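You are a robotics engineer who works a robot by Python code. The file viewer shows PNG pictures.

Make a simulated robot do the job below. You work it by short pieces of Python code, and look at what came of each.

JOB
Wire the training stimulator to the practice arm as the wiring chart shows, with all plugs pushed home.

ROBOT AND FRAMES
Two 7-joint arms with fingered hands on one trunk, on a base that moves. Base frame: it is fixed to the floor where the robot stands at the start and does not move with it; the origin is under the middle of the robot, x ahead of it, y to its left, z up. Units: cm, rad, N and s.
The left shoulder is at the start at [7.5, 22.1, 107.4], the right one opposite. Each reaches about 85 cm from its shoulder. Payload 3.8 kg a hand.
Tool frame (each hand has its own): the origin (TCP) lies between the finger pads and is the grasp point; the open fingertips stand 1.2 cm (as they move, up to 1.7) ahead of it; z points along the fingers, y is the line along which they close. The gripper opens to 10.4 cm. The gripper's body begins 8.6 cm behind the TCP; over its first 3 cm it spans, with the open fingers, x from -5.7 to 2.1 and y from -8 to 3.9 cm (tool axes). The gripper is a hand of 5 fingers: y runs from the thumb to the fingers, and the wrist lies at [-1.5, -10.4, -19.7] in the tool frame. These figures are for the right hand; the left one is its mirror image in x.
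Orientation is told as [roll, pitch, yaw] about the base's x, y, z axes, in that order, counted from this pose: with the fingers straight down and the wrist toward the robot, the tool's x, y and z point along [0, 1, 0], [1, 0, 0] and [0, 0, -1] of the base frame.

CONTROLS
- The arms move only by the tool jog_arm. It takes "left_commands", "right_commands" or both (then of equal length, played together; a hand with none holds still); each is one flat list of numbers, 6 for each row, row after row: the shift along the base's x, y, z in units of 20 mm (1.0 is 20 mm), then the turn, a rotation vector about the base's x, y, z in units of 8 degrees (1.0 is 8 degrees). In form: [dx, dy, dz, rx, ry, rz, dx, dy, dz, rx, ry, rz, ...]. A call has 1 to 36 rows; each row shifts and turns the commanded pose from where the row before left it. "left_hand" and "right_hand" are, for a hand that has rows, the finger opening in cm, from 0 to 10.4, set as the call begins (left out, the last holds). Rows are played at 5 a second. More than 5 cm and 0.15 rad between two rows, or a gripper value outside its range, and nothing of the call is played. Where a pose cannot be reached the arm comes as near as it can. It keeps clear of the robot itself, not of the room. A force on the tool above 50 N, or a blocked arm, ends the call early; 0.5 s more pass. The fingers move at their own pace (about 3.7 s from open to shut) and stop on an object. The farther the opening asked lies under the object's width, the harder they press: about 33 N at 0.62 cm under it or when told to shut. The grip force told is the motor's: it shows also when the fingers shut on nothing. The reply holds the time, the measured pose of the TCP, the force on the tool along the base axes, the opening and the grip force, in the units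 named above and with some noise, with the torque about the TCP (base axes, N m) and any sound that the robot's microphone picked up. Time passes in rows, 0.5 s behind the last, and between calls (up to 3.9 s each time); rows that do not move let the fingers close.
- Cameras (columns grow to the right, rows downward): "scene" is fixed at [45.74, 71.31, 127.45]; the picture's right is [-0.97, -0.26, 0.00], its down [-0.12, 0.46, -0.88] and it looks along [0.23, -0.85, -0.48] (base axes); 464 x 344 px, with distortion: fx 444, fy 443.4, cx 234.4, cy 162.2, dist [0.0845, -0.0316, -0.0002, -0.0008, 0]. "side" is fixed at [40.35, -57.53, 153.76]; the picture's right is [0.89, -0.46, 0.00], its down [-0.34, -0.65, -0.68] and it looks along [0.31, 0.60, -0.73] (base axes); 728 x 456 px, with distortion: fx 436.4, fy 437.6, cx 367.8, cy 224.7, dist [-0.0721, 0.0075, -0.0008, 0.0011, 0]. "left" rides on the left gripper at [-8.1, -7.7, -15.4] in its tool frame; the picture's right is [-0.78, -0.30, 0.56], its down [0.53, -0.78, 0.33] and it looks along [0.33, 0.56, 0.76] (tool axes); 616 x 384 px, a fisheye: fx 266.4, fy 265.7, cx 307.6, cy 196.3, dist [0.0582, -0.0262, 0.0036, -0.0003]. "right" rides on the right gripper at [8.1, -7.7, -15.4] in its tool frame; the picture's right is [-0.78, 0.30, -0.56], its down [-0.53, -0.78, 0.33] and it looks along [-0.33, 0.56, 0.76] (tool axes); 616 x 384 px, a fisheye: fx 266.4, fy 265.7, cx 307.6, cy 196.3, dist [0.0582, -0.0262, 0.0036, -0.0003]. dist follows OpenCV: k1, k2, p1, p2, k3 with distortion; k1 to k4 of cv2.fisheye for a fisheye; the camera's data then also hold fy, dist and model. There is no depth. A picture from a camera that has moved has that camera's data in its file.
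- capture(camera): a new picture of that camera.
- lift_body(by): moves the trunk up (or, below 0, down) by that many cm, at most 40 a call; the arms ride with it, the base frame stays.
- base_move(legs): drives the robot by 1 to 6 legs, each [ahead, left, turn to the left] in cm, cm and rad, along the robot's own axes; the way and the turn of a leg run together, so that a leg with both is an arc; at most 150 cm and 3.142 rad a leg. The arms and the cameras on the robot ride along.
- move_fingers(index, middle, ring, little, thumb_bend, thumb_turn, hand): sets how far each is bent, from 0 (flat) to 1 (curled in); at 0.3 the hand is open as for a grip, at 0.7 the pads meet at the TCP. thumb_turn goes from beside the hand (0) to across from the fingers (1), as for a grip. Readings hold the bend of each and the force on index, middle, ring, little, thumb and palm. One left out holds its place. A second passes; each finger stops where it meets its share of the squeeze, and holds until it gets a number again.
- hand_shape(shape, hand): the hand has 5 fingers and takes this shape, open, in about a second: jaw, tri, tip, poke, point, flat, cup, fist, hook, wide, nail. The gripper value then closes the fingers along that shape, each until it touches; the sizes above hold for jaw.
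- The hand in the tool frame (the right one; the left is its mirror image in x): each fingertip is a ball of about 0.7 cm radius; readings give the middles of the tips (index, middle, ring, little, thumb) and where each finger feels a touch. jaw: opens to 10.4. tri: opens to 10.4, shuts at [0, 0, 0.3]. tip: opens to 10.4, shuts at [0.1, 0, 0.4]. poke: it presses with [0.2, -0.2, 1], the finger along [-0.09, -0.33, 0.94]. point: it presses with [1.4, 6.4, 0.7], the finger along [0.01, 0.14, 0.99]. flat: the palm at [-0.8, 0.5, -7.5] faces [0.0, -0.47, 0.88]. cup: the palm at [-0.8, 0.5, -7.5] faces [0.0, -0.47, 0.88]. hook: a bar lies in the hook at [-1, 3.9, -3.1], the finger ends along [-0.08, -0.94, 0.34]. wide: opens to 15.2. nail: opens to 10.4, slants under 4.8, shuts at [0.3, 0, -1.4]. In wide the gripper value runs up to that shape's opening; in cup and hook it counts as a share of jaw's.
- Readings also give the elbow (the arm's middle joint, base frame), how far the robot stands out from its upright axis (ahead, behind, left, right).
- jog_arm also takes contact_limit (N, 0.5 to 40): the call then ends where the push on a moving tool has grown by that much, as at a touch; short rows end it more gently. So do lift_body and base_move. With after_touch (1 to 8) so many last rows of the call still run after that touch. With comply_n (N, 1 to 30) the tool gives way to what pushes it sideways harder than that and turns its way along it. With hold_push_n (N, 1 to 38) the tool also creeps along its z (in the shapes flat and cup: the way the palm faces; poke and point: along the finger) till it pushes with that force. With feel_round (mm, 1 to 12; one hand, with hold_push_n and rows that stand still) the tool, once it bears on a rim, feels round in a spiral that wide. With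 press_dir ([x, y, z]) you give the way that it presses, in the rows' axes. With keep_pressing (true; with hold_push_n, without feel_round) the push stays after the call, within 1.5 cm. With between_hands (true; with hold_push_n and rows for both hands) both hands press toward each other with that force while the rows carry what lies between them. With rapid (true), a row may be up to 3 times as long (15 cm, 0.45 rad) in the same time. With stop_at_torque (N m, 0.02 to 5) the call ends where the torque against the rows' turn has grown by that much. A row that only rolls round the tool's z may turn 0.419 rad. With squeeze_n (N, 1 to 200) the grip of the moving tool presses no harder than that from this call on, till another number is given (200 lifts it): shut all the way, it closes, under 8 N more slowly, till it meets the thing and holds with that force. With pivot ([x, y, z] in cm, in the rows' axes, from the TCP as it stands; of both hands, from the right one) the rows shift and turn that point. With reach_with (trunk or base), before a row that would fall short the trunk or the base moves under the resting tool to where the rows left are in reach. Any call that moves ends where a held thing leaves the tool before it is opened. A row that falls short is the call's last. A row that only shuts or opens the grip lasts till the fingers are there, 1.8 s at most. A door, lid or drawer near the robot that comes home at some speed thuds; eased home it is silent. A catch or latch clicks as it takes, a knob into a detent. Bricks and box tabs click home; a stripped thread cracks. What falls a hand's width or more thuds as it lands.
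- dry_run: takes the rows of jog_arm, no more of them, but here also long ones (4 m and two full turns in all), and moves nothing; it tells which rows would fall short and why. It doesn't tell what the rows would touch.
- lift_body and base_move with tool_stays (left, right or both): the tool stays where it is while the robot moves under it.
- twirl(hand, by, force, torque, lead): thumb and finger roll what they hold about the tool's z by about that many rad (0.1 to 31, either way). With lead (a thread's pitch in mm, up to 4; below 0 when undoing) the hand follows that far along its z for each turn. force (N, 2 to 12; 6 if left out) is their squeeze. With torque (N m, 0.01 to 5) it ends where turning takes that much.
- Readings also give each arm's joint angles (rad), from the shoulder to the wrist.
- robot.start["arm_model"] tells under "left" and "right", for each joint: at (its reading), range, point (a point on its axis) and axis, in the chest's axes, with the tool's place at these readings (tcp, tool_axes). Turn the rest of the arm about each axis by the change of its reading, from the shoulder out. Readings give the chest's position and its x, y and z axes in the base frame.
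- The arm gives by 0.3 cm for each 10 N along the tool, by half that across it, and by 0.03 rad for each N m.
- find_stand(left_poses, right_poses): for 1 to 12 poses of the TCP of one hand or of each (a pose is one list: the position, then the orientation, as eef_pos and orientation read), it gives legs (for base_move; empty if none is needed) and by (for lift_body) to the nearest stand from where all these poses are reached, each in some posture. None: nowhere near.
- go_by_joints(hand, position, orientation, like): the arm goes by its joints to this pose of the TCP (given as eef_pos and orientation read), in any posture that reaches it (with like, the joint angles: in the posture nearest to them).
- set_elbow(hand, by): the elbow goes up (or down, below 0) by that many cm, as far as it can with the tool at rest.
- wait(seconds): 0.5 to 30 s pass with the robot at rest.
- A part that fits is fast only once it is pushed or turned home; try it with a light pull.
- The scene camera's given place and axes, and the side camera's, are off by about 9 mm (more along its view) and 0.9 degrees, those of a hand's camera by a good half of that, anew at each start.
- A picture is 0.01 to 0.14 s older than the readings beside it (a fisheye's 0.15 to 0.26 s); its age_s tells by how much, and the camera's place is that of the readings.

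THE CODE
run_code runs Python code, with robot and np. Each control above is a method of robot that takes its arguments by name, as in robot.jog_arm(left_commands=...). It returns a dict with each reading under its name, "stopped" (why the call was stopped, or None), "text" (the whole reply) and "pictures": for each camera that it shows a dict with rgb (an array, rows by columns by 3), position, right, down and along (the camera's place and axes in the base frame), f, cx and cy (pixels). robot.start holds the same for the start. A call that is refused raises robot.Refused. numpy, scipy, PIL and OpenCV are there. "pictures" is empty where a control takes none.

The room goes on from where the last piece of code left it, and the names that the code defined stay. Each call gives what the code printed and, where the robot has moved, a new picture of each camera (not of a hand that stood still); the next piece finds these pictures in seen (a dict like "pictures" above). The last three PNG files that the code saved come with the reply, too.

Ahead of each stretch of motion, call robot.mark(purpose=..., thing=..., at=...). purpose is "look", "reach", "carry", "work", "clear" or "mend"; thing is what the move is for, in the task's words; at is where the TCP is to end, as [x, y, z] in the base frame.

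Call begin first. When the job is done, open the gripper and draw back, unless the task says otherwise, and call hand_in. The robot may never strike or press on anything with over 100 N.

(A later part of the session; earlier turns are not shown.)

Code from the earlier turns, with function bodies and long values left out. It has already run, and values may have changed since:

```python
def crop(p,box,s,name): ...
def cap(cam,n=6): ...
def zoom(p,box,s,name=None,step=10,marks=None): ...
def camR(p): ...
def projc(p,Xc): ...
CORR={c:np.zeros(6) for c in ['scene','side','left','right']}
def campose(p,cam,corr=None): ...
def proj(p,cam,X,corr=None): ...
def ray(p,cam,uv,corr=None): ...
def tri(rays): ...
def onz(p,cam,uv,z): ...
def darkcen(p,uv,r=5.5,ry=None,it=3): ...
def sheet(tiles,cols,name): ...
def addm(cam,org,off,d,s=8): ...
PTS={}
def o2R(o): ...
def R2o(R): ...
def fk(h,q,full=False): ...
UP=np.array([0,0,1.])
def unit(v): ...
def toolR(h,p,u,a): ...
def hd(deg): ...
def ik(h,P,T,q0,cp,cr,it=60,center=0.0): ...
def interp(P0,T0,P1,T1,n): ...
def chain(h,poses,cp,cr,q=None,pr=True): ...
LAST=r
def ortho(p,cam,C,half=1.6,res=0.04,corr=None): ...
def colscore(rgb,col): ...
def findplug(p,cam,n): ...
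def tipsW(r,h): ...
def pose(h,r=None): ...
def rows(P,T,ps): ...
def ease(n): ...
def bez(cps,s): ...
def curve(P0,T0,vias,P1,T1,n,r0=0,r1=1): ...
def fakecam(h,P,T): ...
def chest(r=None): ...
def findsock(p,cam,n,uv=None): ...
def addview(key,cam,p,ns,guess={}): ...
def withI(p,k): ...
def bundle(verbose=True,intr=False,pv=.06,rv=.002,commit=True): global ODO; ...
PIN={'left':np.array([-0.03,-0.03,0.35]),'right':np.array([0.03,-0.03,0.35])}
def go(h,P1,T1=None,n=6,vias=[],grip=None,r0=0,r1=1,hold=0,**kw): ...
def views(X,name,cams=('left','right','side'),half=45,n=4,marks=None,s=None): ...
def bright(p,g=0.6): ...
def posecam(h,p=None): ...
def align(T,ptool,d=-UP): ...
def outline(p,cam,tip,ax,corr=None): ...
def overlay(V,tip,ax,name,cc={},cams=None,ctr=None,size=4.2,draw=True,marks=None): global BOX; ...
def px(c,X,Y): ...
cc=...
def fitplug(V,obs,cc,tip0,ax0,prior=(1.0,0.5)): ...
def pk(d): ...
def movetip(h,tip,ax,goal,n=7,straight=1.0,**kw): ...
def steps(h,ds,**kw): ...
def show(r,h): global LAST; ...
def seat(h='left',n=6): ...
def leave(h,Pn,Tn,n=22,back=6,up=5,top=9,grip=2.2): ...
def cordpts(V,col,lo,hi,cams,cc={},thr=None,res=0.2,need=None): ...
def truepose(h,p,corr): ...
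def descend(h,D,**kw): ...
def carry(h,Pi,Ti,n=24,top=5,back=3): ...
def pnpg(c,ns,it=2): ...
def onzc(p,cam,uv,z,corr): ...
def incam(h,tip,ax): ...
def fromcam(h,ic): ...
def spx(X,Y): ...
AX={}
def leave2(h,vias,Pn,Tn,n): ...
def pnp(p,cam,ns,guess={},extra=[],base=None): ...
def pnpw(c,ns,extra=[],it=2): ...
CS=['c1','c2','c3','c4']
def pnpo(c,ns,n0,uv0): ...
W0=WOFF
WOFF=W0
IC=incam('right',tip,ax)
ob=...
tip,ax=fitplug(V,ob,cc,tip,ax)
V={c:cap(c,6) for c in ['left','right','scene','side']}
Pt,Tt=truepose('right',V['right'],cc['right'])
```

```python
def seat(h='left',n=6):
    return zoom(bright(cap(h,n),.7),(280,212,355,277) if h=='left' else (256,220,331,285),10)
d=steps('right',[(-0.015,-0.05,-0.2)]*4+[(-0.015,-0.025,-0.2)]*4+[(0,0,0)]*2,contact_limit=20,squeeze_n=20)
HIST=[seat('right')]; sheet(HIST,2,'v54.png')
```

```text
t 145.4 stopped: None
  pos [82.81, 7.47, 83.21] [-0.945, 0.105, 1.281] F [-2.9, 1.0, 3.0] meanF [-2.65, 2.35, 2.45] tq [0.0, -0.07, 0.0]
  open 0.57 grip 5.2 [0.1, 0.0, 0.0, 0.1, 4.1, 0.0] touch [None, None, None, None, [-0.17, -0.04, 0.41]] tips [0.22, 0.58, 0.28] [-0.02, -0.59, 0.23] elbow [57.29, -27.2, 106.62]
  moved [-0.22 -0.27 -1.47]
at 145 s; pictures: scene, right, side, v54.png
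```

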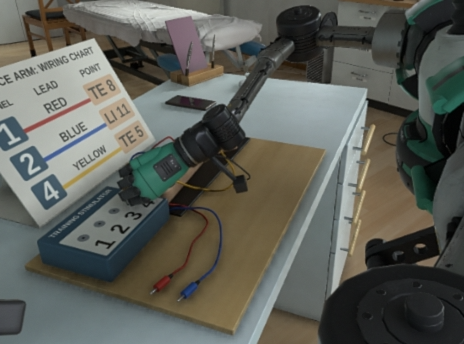

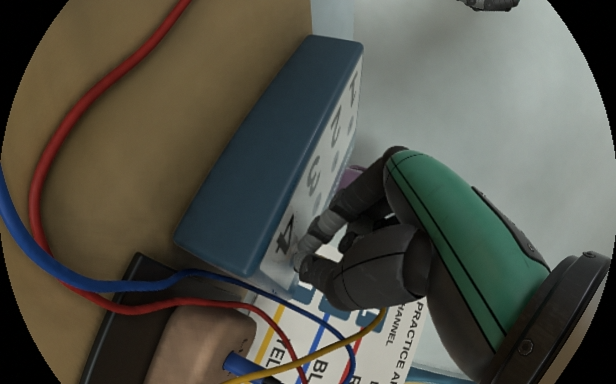

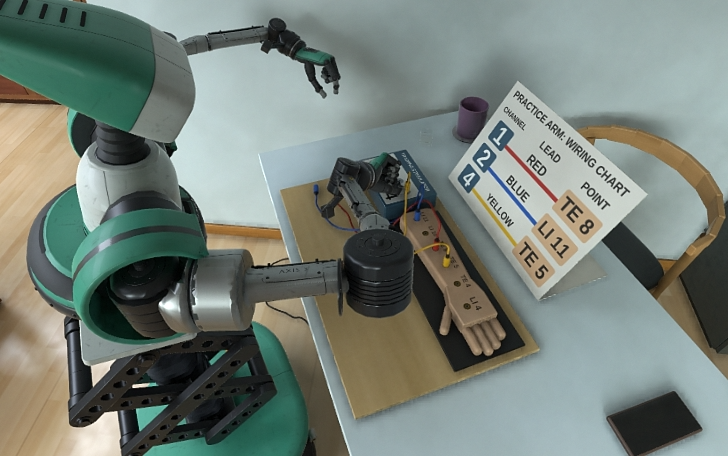

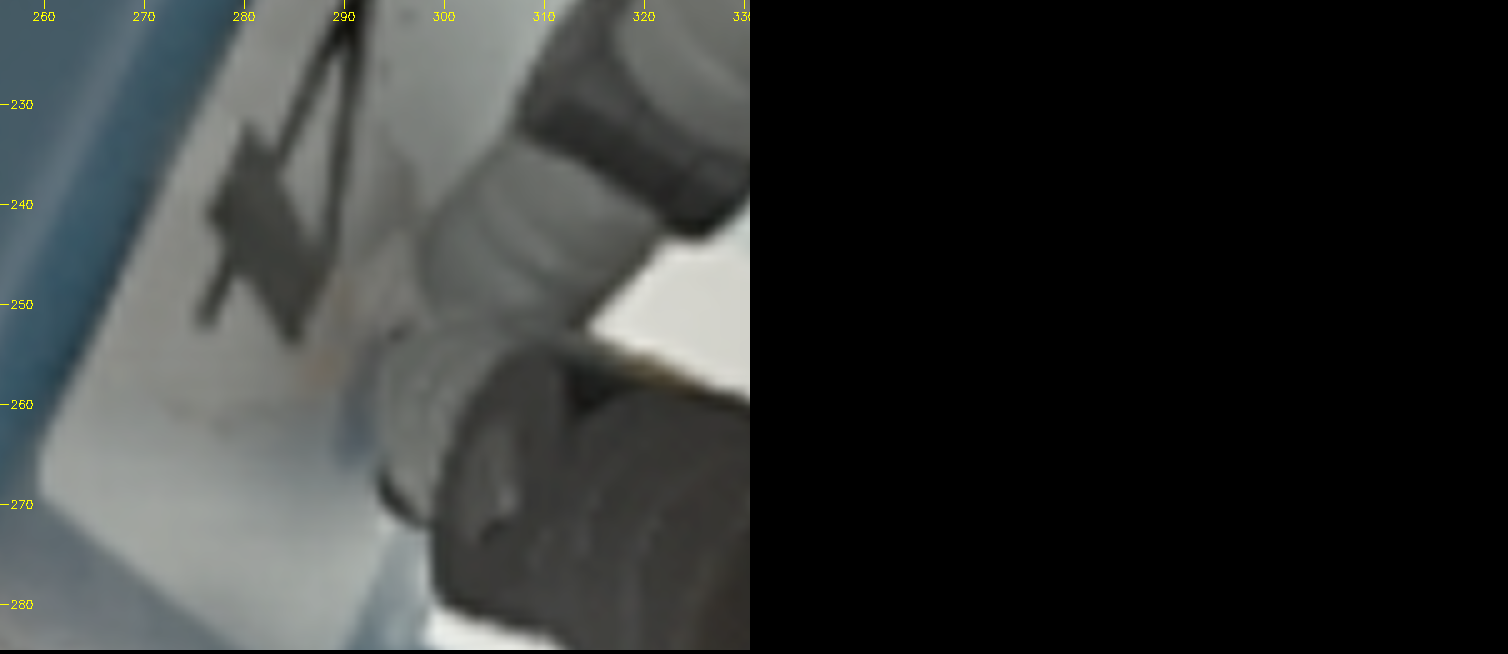

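```python
robot.mark(purpose='mend',thing='yellow lead plug in channel 4',at=(pose('right')[0]+[.6,0,1.5]).tolist())
d=steps('right',[(-0.15,0.08,0.2),(-0.03,0,0.35),(0,0,0.45),(0.1,0,0.35),(0.28,-0.03,0.15),(0.26,-0.03,0.05),(0.1,0,0),(0,0,0)],right_hand=2.1)
V={c:cap(c,8) for c in ['left','right','scene','side']}
pnpg('right',CS,2); pnpg('left',CS[:3],1)
Pt,Tt=truepose('right',V['right'],cc['right']); print('pinch-socket',Pt+Tt@PIN['right']-PTS['c4'])
TIPS=np.array([[.03,1.78,.38],[0,-1.88,.27]])
overlay(V,PTS['c4']-UP*.75,-UP,'v55.png',cc,['right','left','scene','side'],marks=Pt+TIPS@Tt.T)
```

```text
t 147.1 stopped: None
  pos [83.62, 7.46, 84.71] [-0.945, 0.103, 1.281] F [-0.1, -0.7, 0.7] meanF None tq [-0.02, 0.0, -0.01]
  open 2.32 grip 0.1 [0.1, 0.0, 0.0, 0.0, 0.0, 0.0] touch None tips [0.04, 1.74, 0.4] [0.02, -1.71, 0.3] elbow [57.6, -27.46, 107.48]
  moved [ 0.81 -0.01  1.5 ]
right shift world [ 0.172  0.596 -0.404] [0.487 0.119 0.176] post [[0.1, -0.1], [0.1, -0.3], [-0.2, 0.7], [0.0, -0.4]]
right shift world [ 0.172  0.597 -0.404] [0.487 0.119 0.175] post [[0.1, -0.1], [0.1, -0.3], [-0.2, 0.7], [0.0, -0.4]]
left shift world [-0.128  0.84  -0.069] [ 0.283  0.046 -0.243] post [[-0.2, 0.0], [0.1, -0.1], [0.1, 0.1]]
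pinch-socket [0.109 0.218 2.157]
at 147 s; pictures: scene, right, side, v55.png
```

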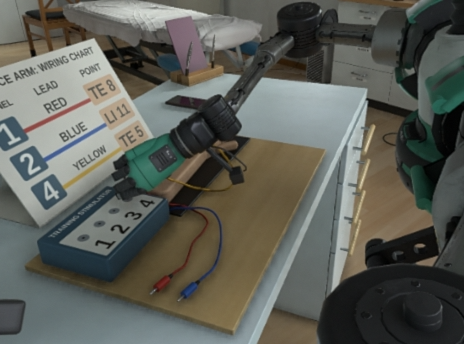

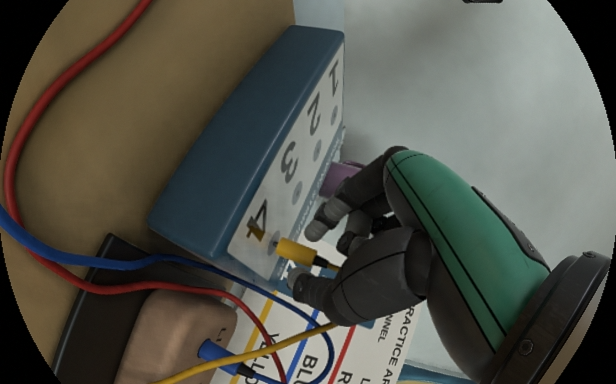

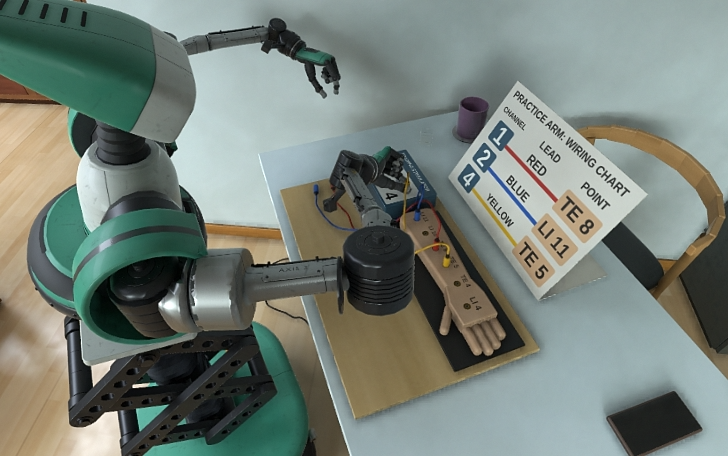

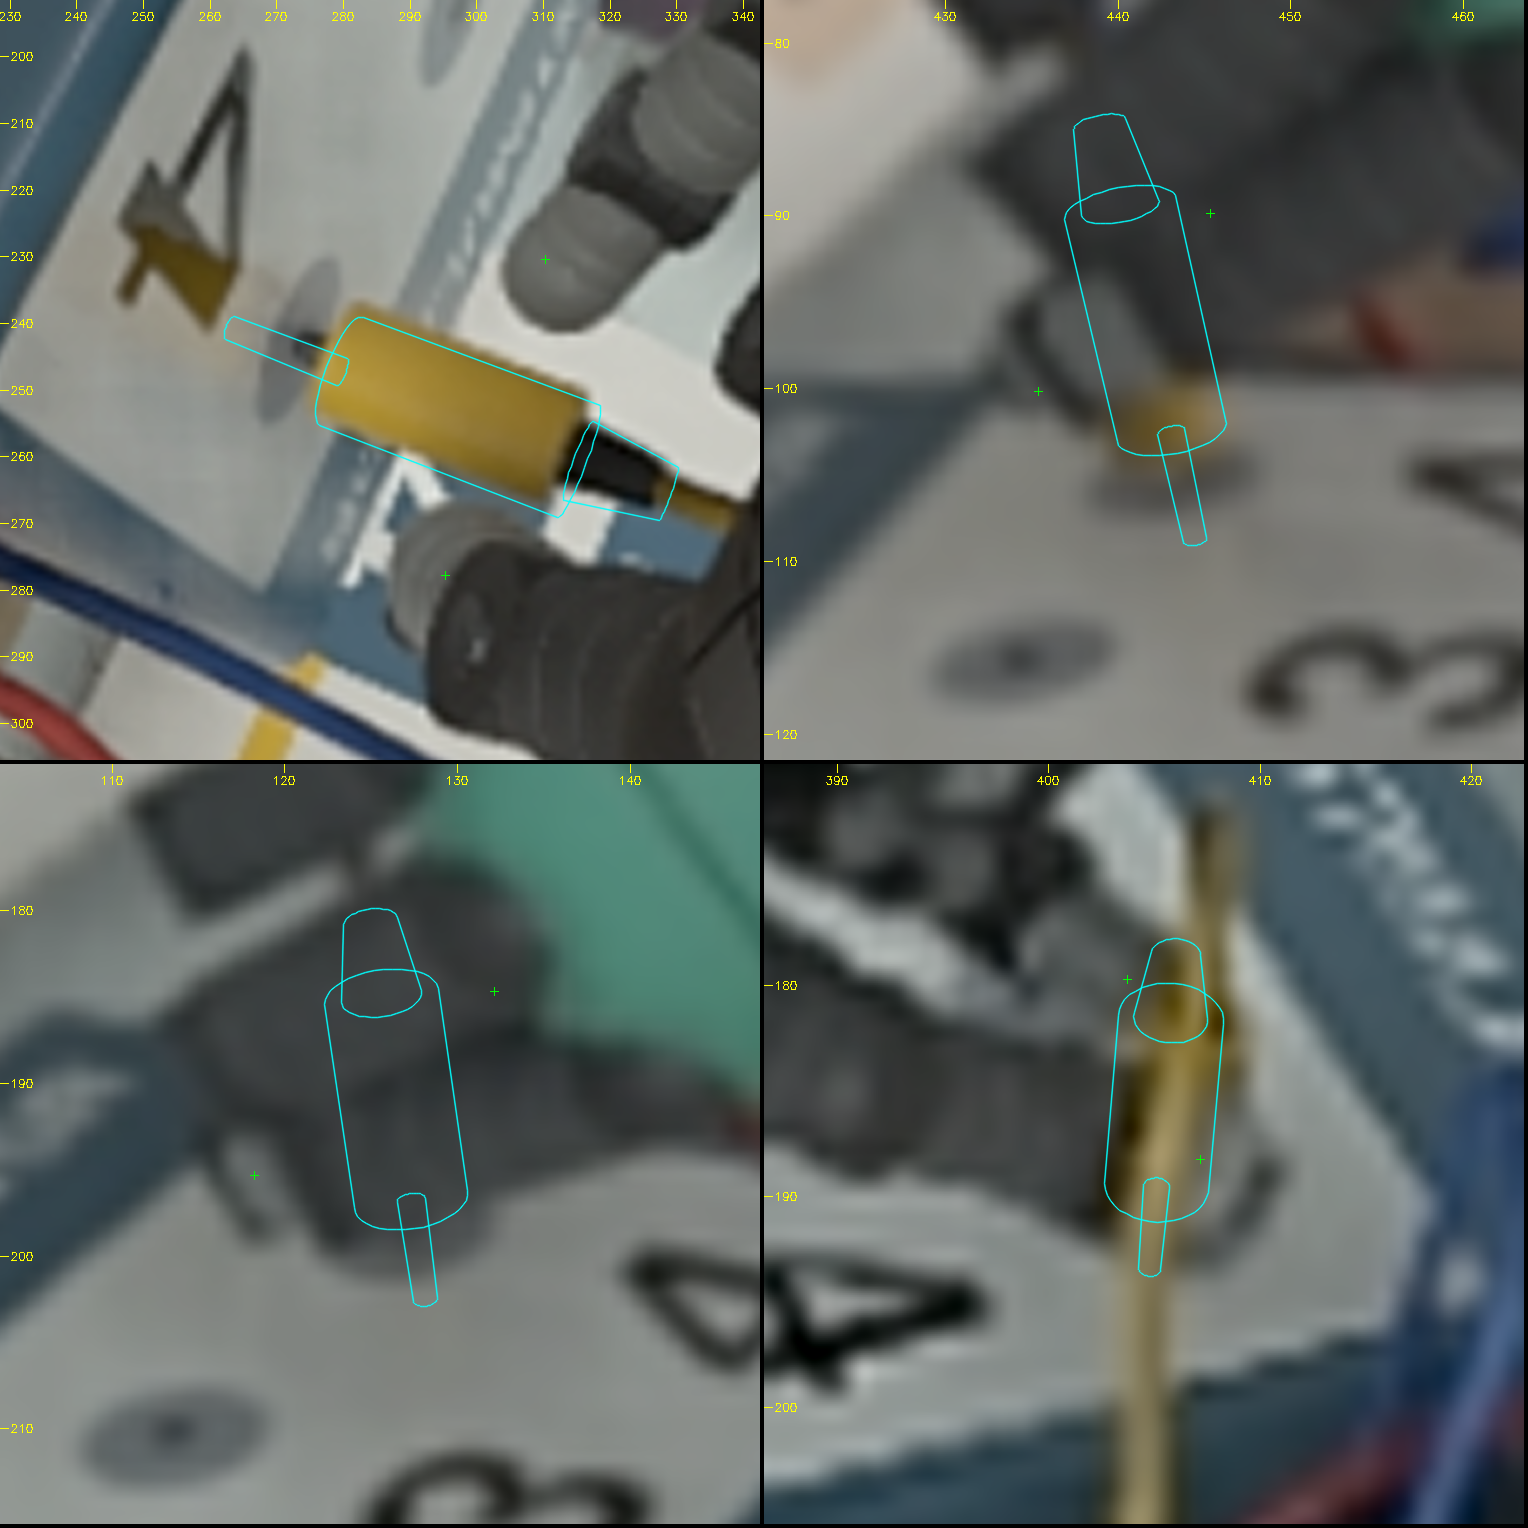

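```python
def ahead(h):
    tc=LAST.get(h+'_touch'); tp=LAST[h+'_fingertips']
    if not tc or tc[0] is None or tc[4] is None: return None
    a=np.array([.574*(1 if h=='left' else -1),0,.819])
    return float(((np.array(tc[0])-tp[0])@a+(np.array(tc[4])-tp[4])@a)/2)
d=steps('right',[(0,0,0)]*6,right_hand=0,squeeze_n=20); HIST=[seat('right')]
a=ahead('right'); F=LAST['right_contact_force']; print('ahead',a)
if a is not None and abs(a)<.13 and np.hypot(F[0],F[1])<3.5:
    robot.mark(purpose='work',thing='yellow lead plug into channel 4',at=(pose('right')[0]-UP*.8).tolist())
    d=steps('right',[(-0.022,-0.02,-0.2)]*8+[(0,0,0)]*2,contact_limit=22); HIST.append(seat('right'))
sheet(HIST,2,'v56.png')
```

```text
t 149.8 stopped: None
  pos [83.61, 7.5, 84.69] [-0.945, 0.103, 1.281] F [0.3, 0.3, 1.4] meanF [-0.34, 0.31, 0.29] tq [0.02, 0.02, -0.01]
  open 0.73 grip 15.5 [11.9, 0.1, 0.1, 0.1, 11.4, 0.0] touch [[0.03, 0.53, 0.5], None, None, None, [-0.11, -0.57, 0.39]] tips [0.1, 0.92, 0.44] [-0.01, -1.04, 0.3] elbow [57.47, -27.51, 107.35]
  moved [-0.01  0.04 -0.02]
ahead 0.11021500000000001
t 152.1 stopped: None
  pos [83.21, 7.52, 83.82] [-0.956, 0.095, 1.278] F [-0.8, 1.4, 16.3] meanF [-1.21, 2.16, 16.1] tq [0.11, -0.08, -0.01]
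  open 0.69 grip 20.3 [18.0, 0.0, 0.0, 0.0, 16.9, 0.0] touch [[-0.01, 0.49, 0.53], None, None, None, [-0.42, -0.53, 0.31]] tips [0.1, 0.92, 0.44] [-0.3, -0.98, 0.2] elbow [57.63, -27.28, 106.81]
 * heard: snap
  moved [-0.4   0.02 -0.87]
at 152 s; pictures: scene, right, side, v56.png
```

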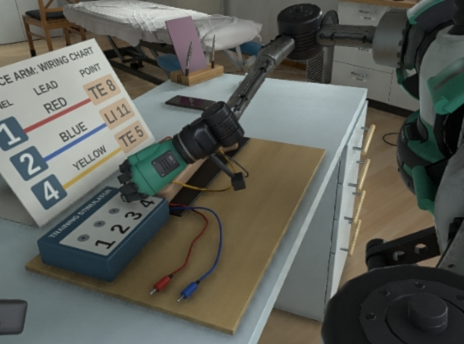

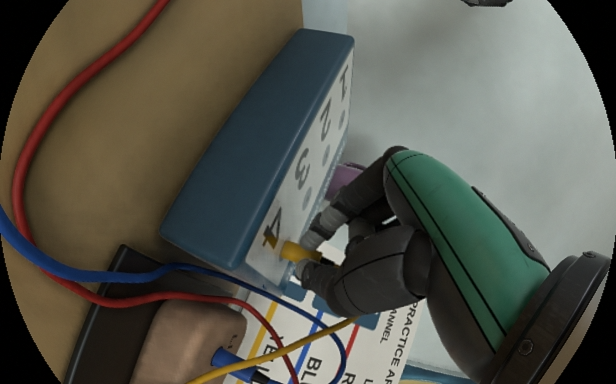

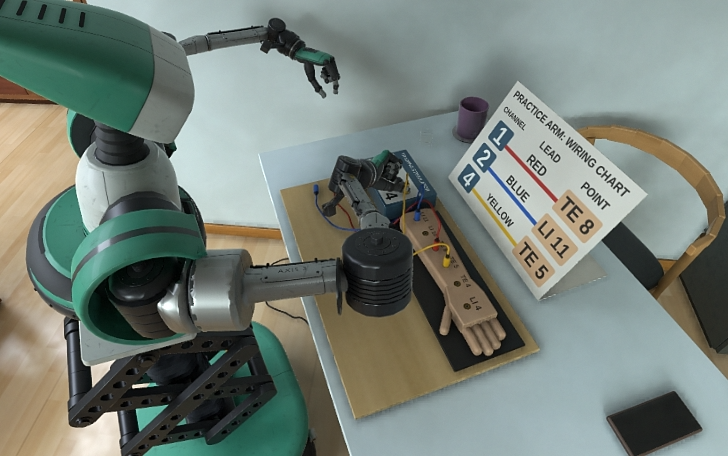

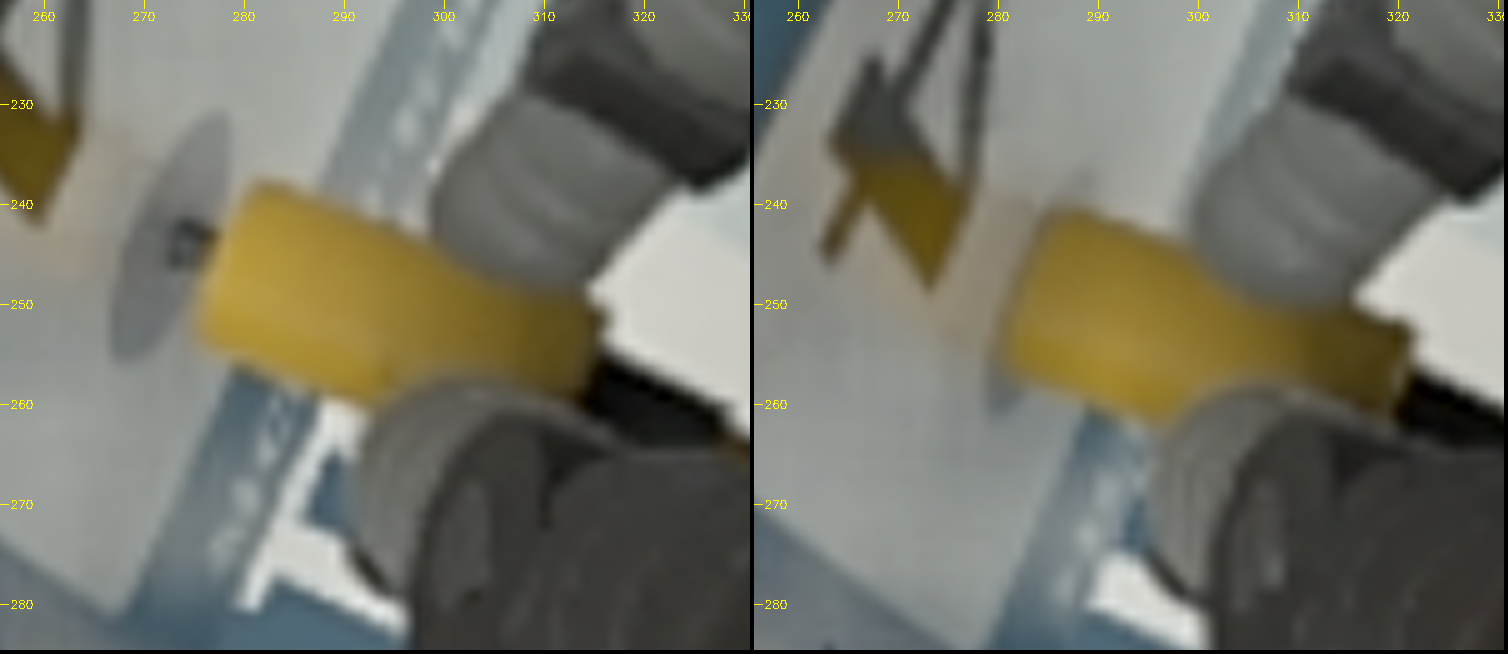

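```python
d=steps('right',[(0.025,0.025,0.26)]*6+[(0,0,0)]*2,squeeze_n=12); t1=seat('right')
V={c:cap(c,6) for c in ['left','right','scene','side']}
sheet([t1,zoom(bright(V['left'],.75),(400,10,616,215),3.5),zoom(bright(V['scene'],.75),(100,100,290,315),3.8),zoom(bright(V['side'],.75),(290,130,480,310),4)],2,'v57.png')
print(V['right']['position'])
```

```text
t 153.9 stopped: None
  pos [83.55, 7.35, 84.51] [-0.941, 0.107, 1.278] F [-1.0, 2.7, -0.5] meanF [-1.51, 1.93, -0.99] tq [0.0, 0.06, -0.02]
  open 0.7 grip 12.4 [9.8, 0.0, 0.0, 0.0, 7.7, 0.0] touch [[0.22, 0.49, 0.51], None, None, None, [0.19, -0.55, 0.39]] tips [0.19, 0.9, 0.42] [0.42, -1.07, 0.25] elbow [57.53, -27.15, 107.46]
  moved [ 0.34 -0.17  0.69]
[64.92  5.24 87.66]
at 154 s; pictures: scene, right, side, v57.png
```

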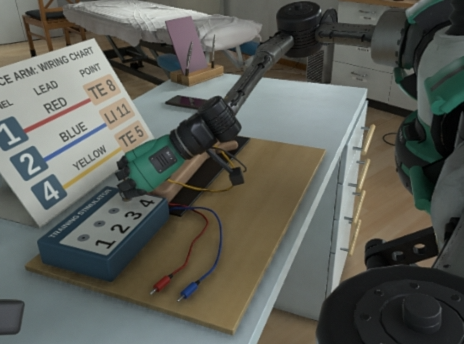

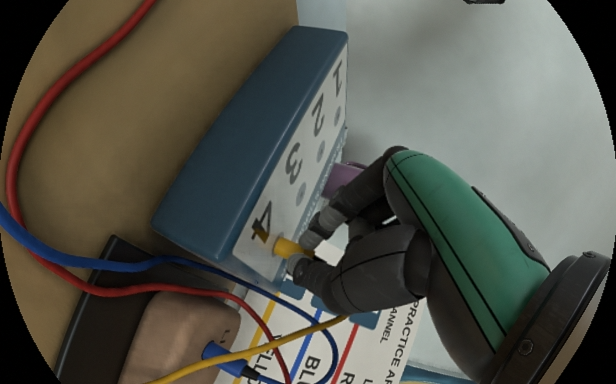

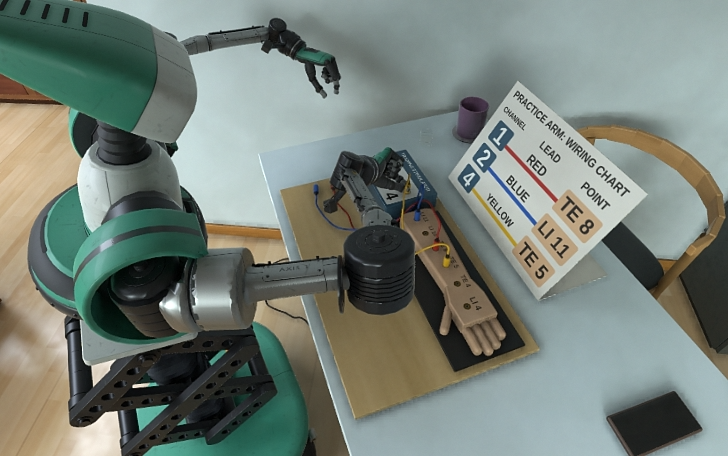

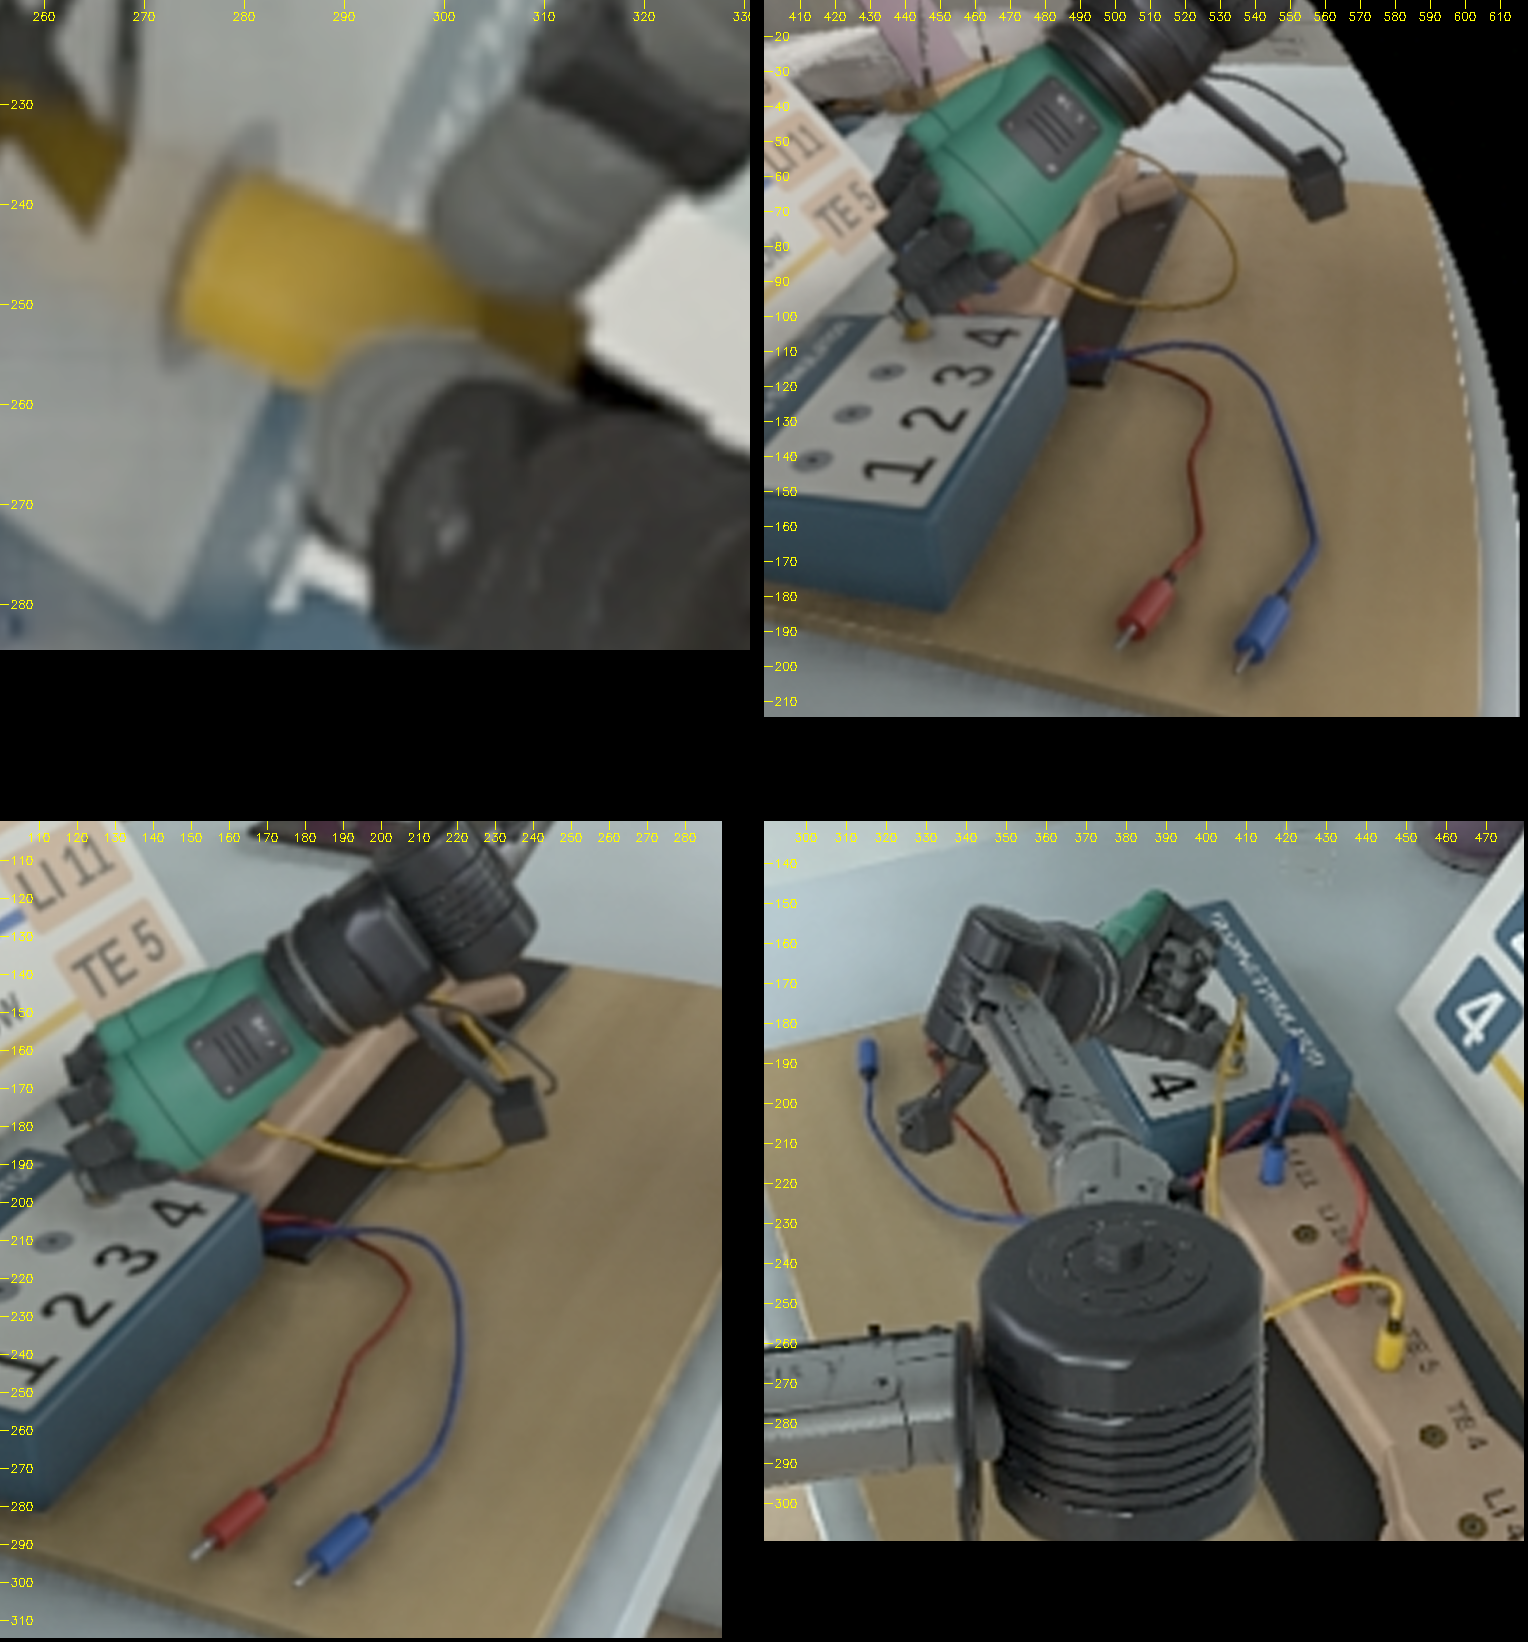

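```python
OFFP=np.array([-0.2,0.7,-0.2])
Tp=toolR('right',AX['bL'],UP,35)
G=PTS['bL']-AX['bL']*0.3+UP*0.3-OFFP-Tp@PIN['right']
lr=leave('right',G+UP*2.4,Tp,n=22,back=8,up=5,top=9); d=robot.dry_run(right_commands=lr); print(d['text'])
if 'every row is in reach' in d['text']:
    robot.mark(purpose='reach',thing='blue lead, plug for the stimulator',at=G.tolist())
    r=robot.jog_arm(right_commands=lr,right_hand=2.2); show(r,'right'); print(G)
    V={c:cap(c,6) for c in ['left','right','scene']}
    pnpw('right',['c1','c2','c3']); pnpw('left',['c1','c2','c3'],it=1)
    Pt,Tt=truepose('right',V['right'],cc['right']); print(Pt+Tt@PIN['right'],PTS['bL'])
    overlay(V,PTS['bLt'],AX['bL'],'v58.png',cc,['right','left','scene'],marks=np.vstack([Pt+TIPS@Tt.T,PTS['kL']]),size=5.5)
```

```text
every row is in reach
right fingertips at the last pose, as now bent (base frame): [[66.9, 21.8, 80.3], [64.4, 18.0, 84.9], [63.6, 16.5, 84.5], [63.0, 15.3, 84.3], [65.1, 22.5, 80.7]]
t 161.0 stopped: None
  pos [65.79, 21.66, 80.64] [0.606, -0.005, -0.33] F [-0.3, 0.1, 0.0] meanF None tq [0.01, -0.06, 0.01]
  open 2.36 grip 0.1 [0.0, 0.1, 0.0, 0.0, 0.0, 0.0] touch None tips [0.02, 1.95, 0.37] [0.03, -1.9, 0.28] elbow [53.57, -19.07, 90.29]
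[65.939 21.798 78.189]
right shift world [-0.268  0.623  0.143] [ 0.312 -0.089 -0.377] post [[0.0, -0.1], [-0.1, 0.0], [0.1, 0.1]]
right shift world [-0.268  0.623  0.143] [ 0.312 -0.089 -0.378] post [[0.0, -0.1], [-0.1, 0.0], [0.1, 0.1]]
left shift world [-0.058  0.972  0.038] [ 0.29  -0.07  -0.446] post [[-0.3, 0.0], [0.1, -0.0], [0.3, -0.0]]
[65.571 22.758 80.444] [65.88  23.005 77.42 ]
at 161 s; pictures: scene, right, side, v58.png
```

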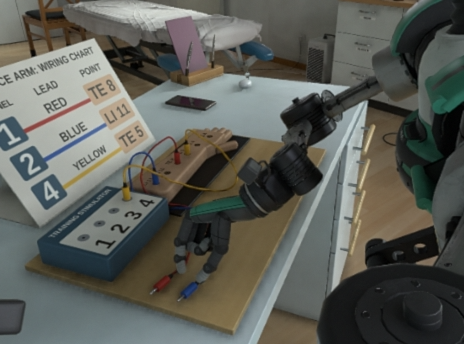

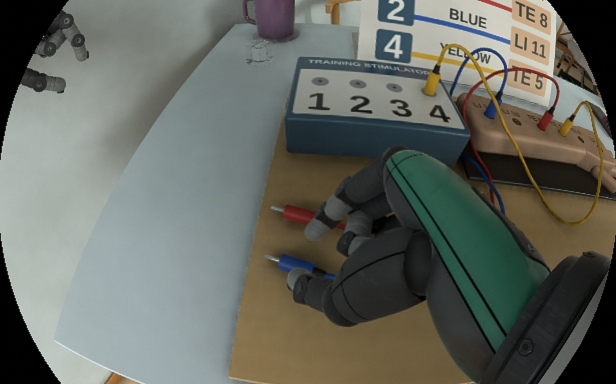

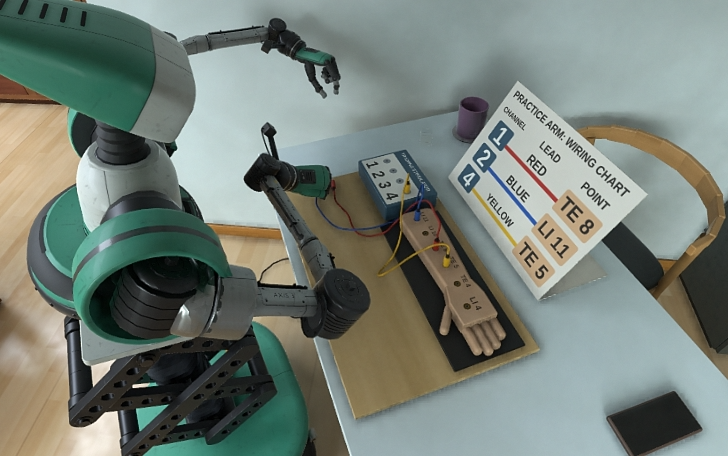

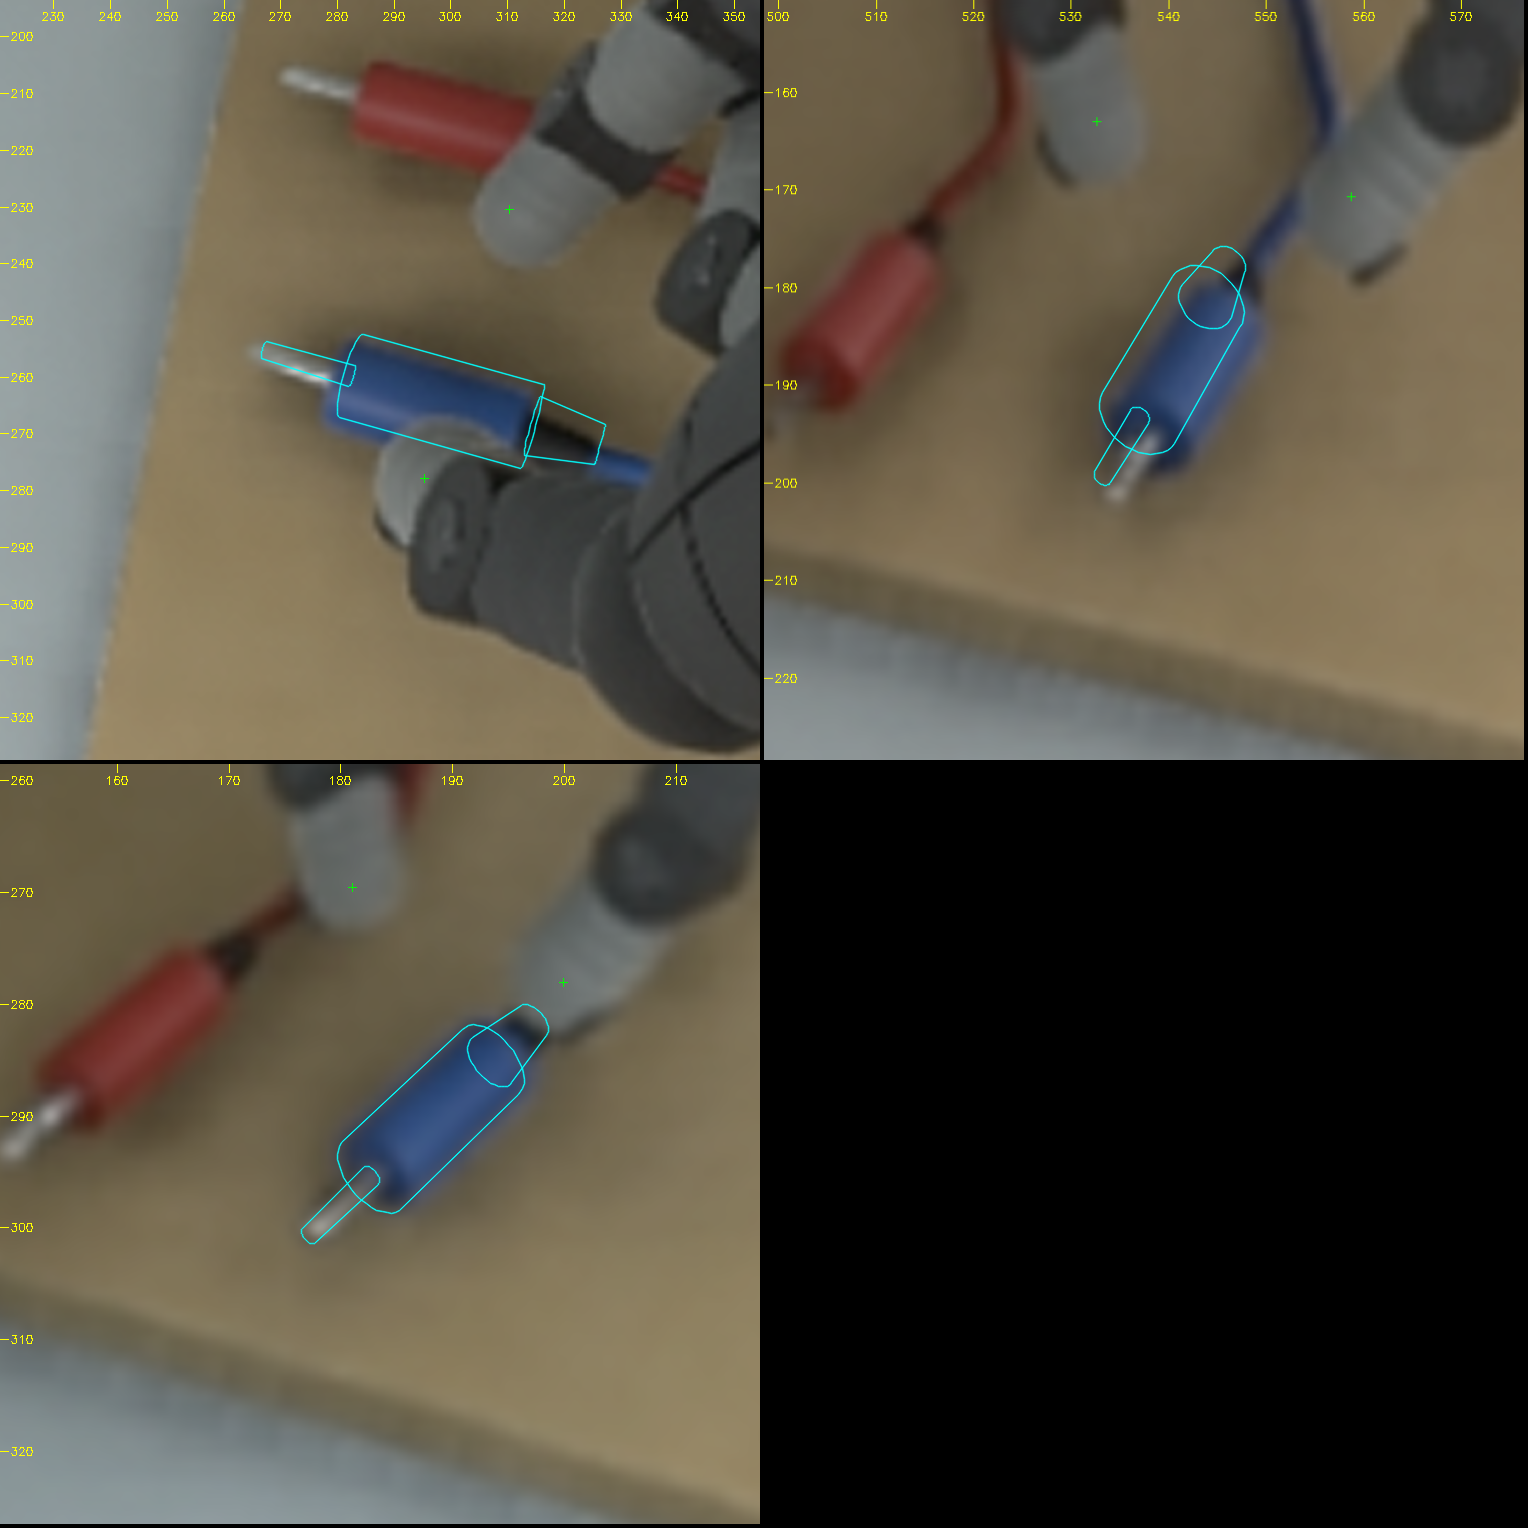

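```python
descend('right',np.array([0.15,0.17,-2.72]),contact_limit=4)
V={c:cap(c,4) for c in ['right','left']}
overlay(V,PTS['bLt'],AX['bL'],'v59.png',cc,['right','left'],draw=False,size=4.5)
```

```text
t 163.5 stopped: stopped in row 8 (right hand): the force on the tool changed by as much as was asked; the commanded pose now lies on the row's line, as far along as the tool got
  pos [66.12, 21.86, 78.21] [0.606, -0.005, -0.33] F [0.0, -0.7, 3.0] meanF None tq [0.01, 0.05, 0.01]
  open 2.09 grip 0.1 [0.0, 0.0, 0.1, 0.0, 2.7, 0.0] touch [None, None, None, None, [-0.51, -1.96, 1.2]] tips [-0.03, 1.81, 0.45] [0.0, -1.72, 0.34] elbow [53.36, -19.38, 89.78]
  moved [ 0.33  0.2  -2.43]
at 163 s; pictures: scene, right, side, v59.png
```

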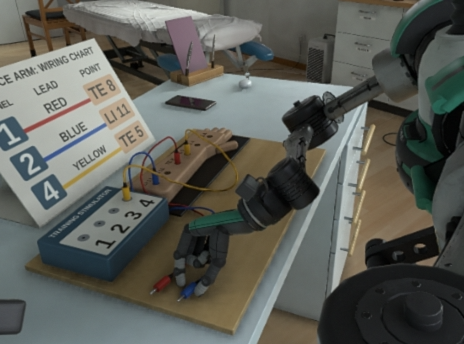

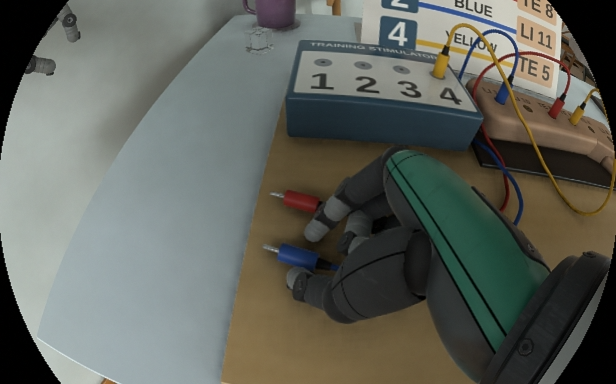

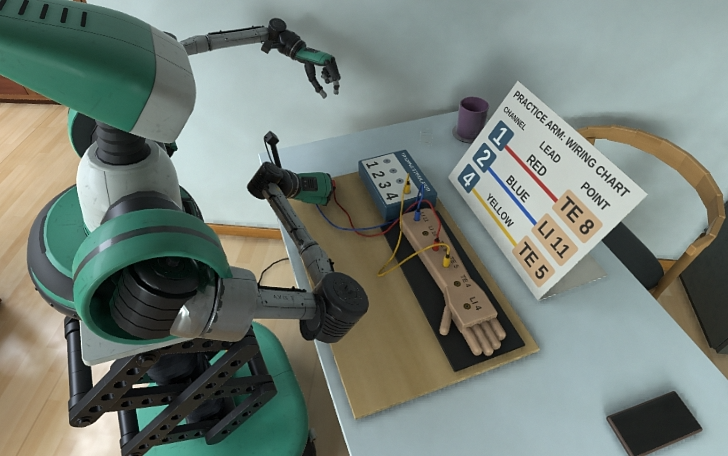

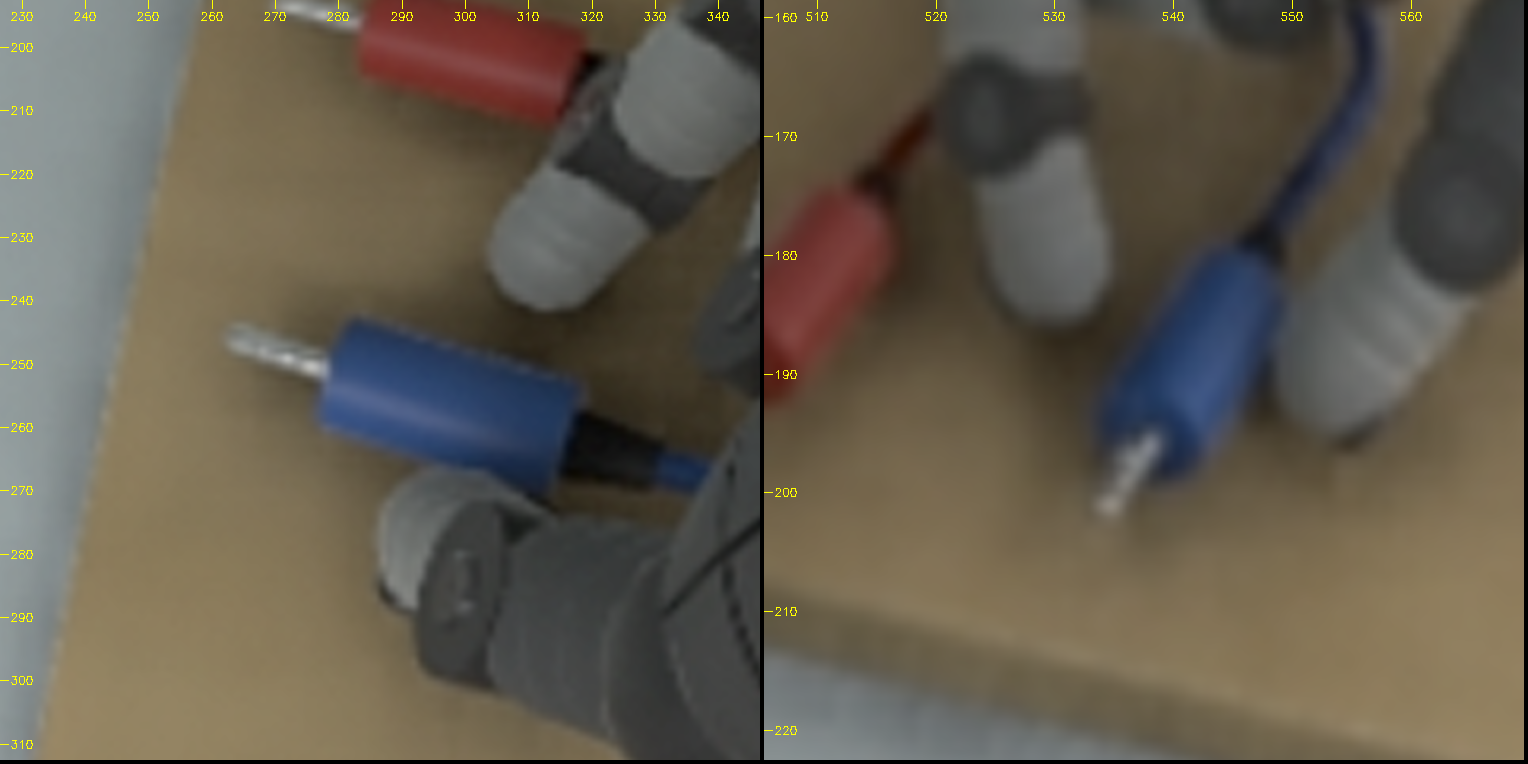

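```python
r=robot.jog_arm(right_commands=[0.]*6*6,right_hand=0,squeeze_n=10,hold_push_n=5,press_dir=[0,0,-1]); show(r,'right'); print('ahead',ahead('right'))
Ty=o2R([-0.955,0.06,1.28]); ptoolR=Ty.T@-UP; ttoolR=PIN['right']+np.array([-.574,0,.819])*0.35+ptoolR*3.05+[0,-.15,0]
Ti=align(toolR('right',-UP,hd(166),35),ptoolR); OFFI=np.array([0,.5,-.35])
Pi=PTS['c2']+UP*1.1-Ti@ttoolR-OFFI
lr=carry('right',Pi,Ti,23,4,4); d=robot.dry_run(right_commands=lr); print(d['text'])
if 'every row is in reach' in d['text'] and min(r['right_finger forces'][0],r['right_finger forces'][4])>4:
    robot.mark(purpose='carry',thing='blue lead plug to channel 2',at=(Pi-UP*2.4).tolist())
    r=robot.jog_arm(right_commands=lr); show(r,'right'); print(Pi,R2o(Ti),'ahead',ahead('right'))
    V={c:cap(c,6) for c in ['left','right','scene','side']}
    P_,T_=pose('right'); tip=P_+T_@ttoolR+OFFI; ax=T_@ptoolR
    overlay(V,tip,ax,'v60.png',cc,['right','left','scene','side'],draw=False)
```

```text
t 165.8 stopped: None
  pos [66.09, 21.93, 78.19] [0.61, -0.005, -0.33] F [-0.9, 0.4, 5.1] meanF [-0.93, -0.21, 4.92] tq [0.01, 0.05, 0.0]
  open 0.62 grip 10.0 [9.0, 0.0, 0.1, 0.0, 12.5, 0.0] touch [[-0.05, 0.61, 0.48], None, None, None, [-0.07, -0.79, 0.61]] tips [-0.01, 1.01, 0.42] [0.2, -1.1, 0.3] elbow [53.2, -19.04, 89.64]
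ahead 0.240485
every row is in reach
right fingertips at the last pose, as now bent (base frame): [[84.7, 16.7, 85.8], [80.0, 16.9, 90.2], [80.4, 16.7, 92.0], [80.7, 16.6, 93.2], [84.1, 14.7, 85.9]]
t 171.5 stopped: None
  pos [84.13, 15.87, 86.21] [-0.958, 0.058, 1.325] F [0.6, -0.4, -0.4] meanF None tq [0.01, 0.05, -0.02]
  open 0.62 grip 4.6 [3.4, 0.1, 0.0, 0.0, 3.5, 0.0] touch [[0.03, 0.52, 0.48], None, None, None, [0.02, -0.42, 0.46]] tips [0.05, 0.91, 0.35] [0.2, -1.1, 0.3] elbow [58.97, -20.28, 108.22]
[84.234 15.891 86.44 ] [-0.955  0.06   1.327] ahead 0.176155
at 171 s; pictures: scene, right, side, v60.png
```

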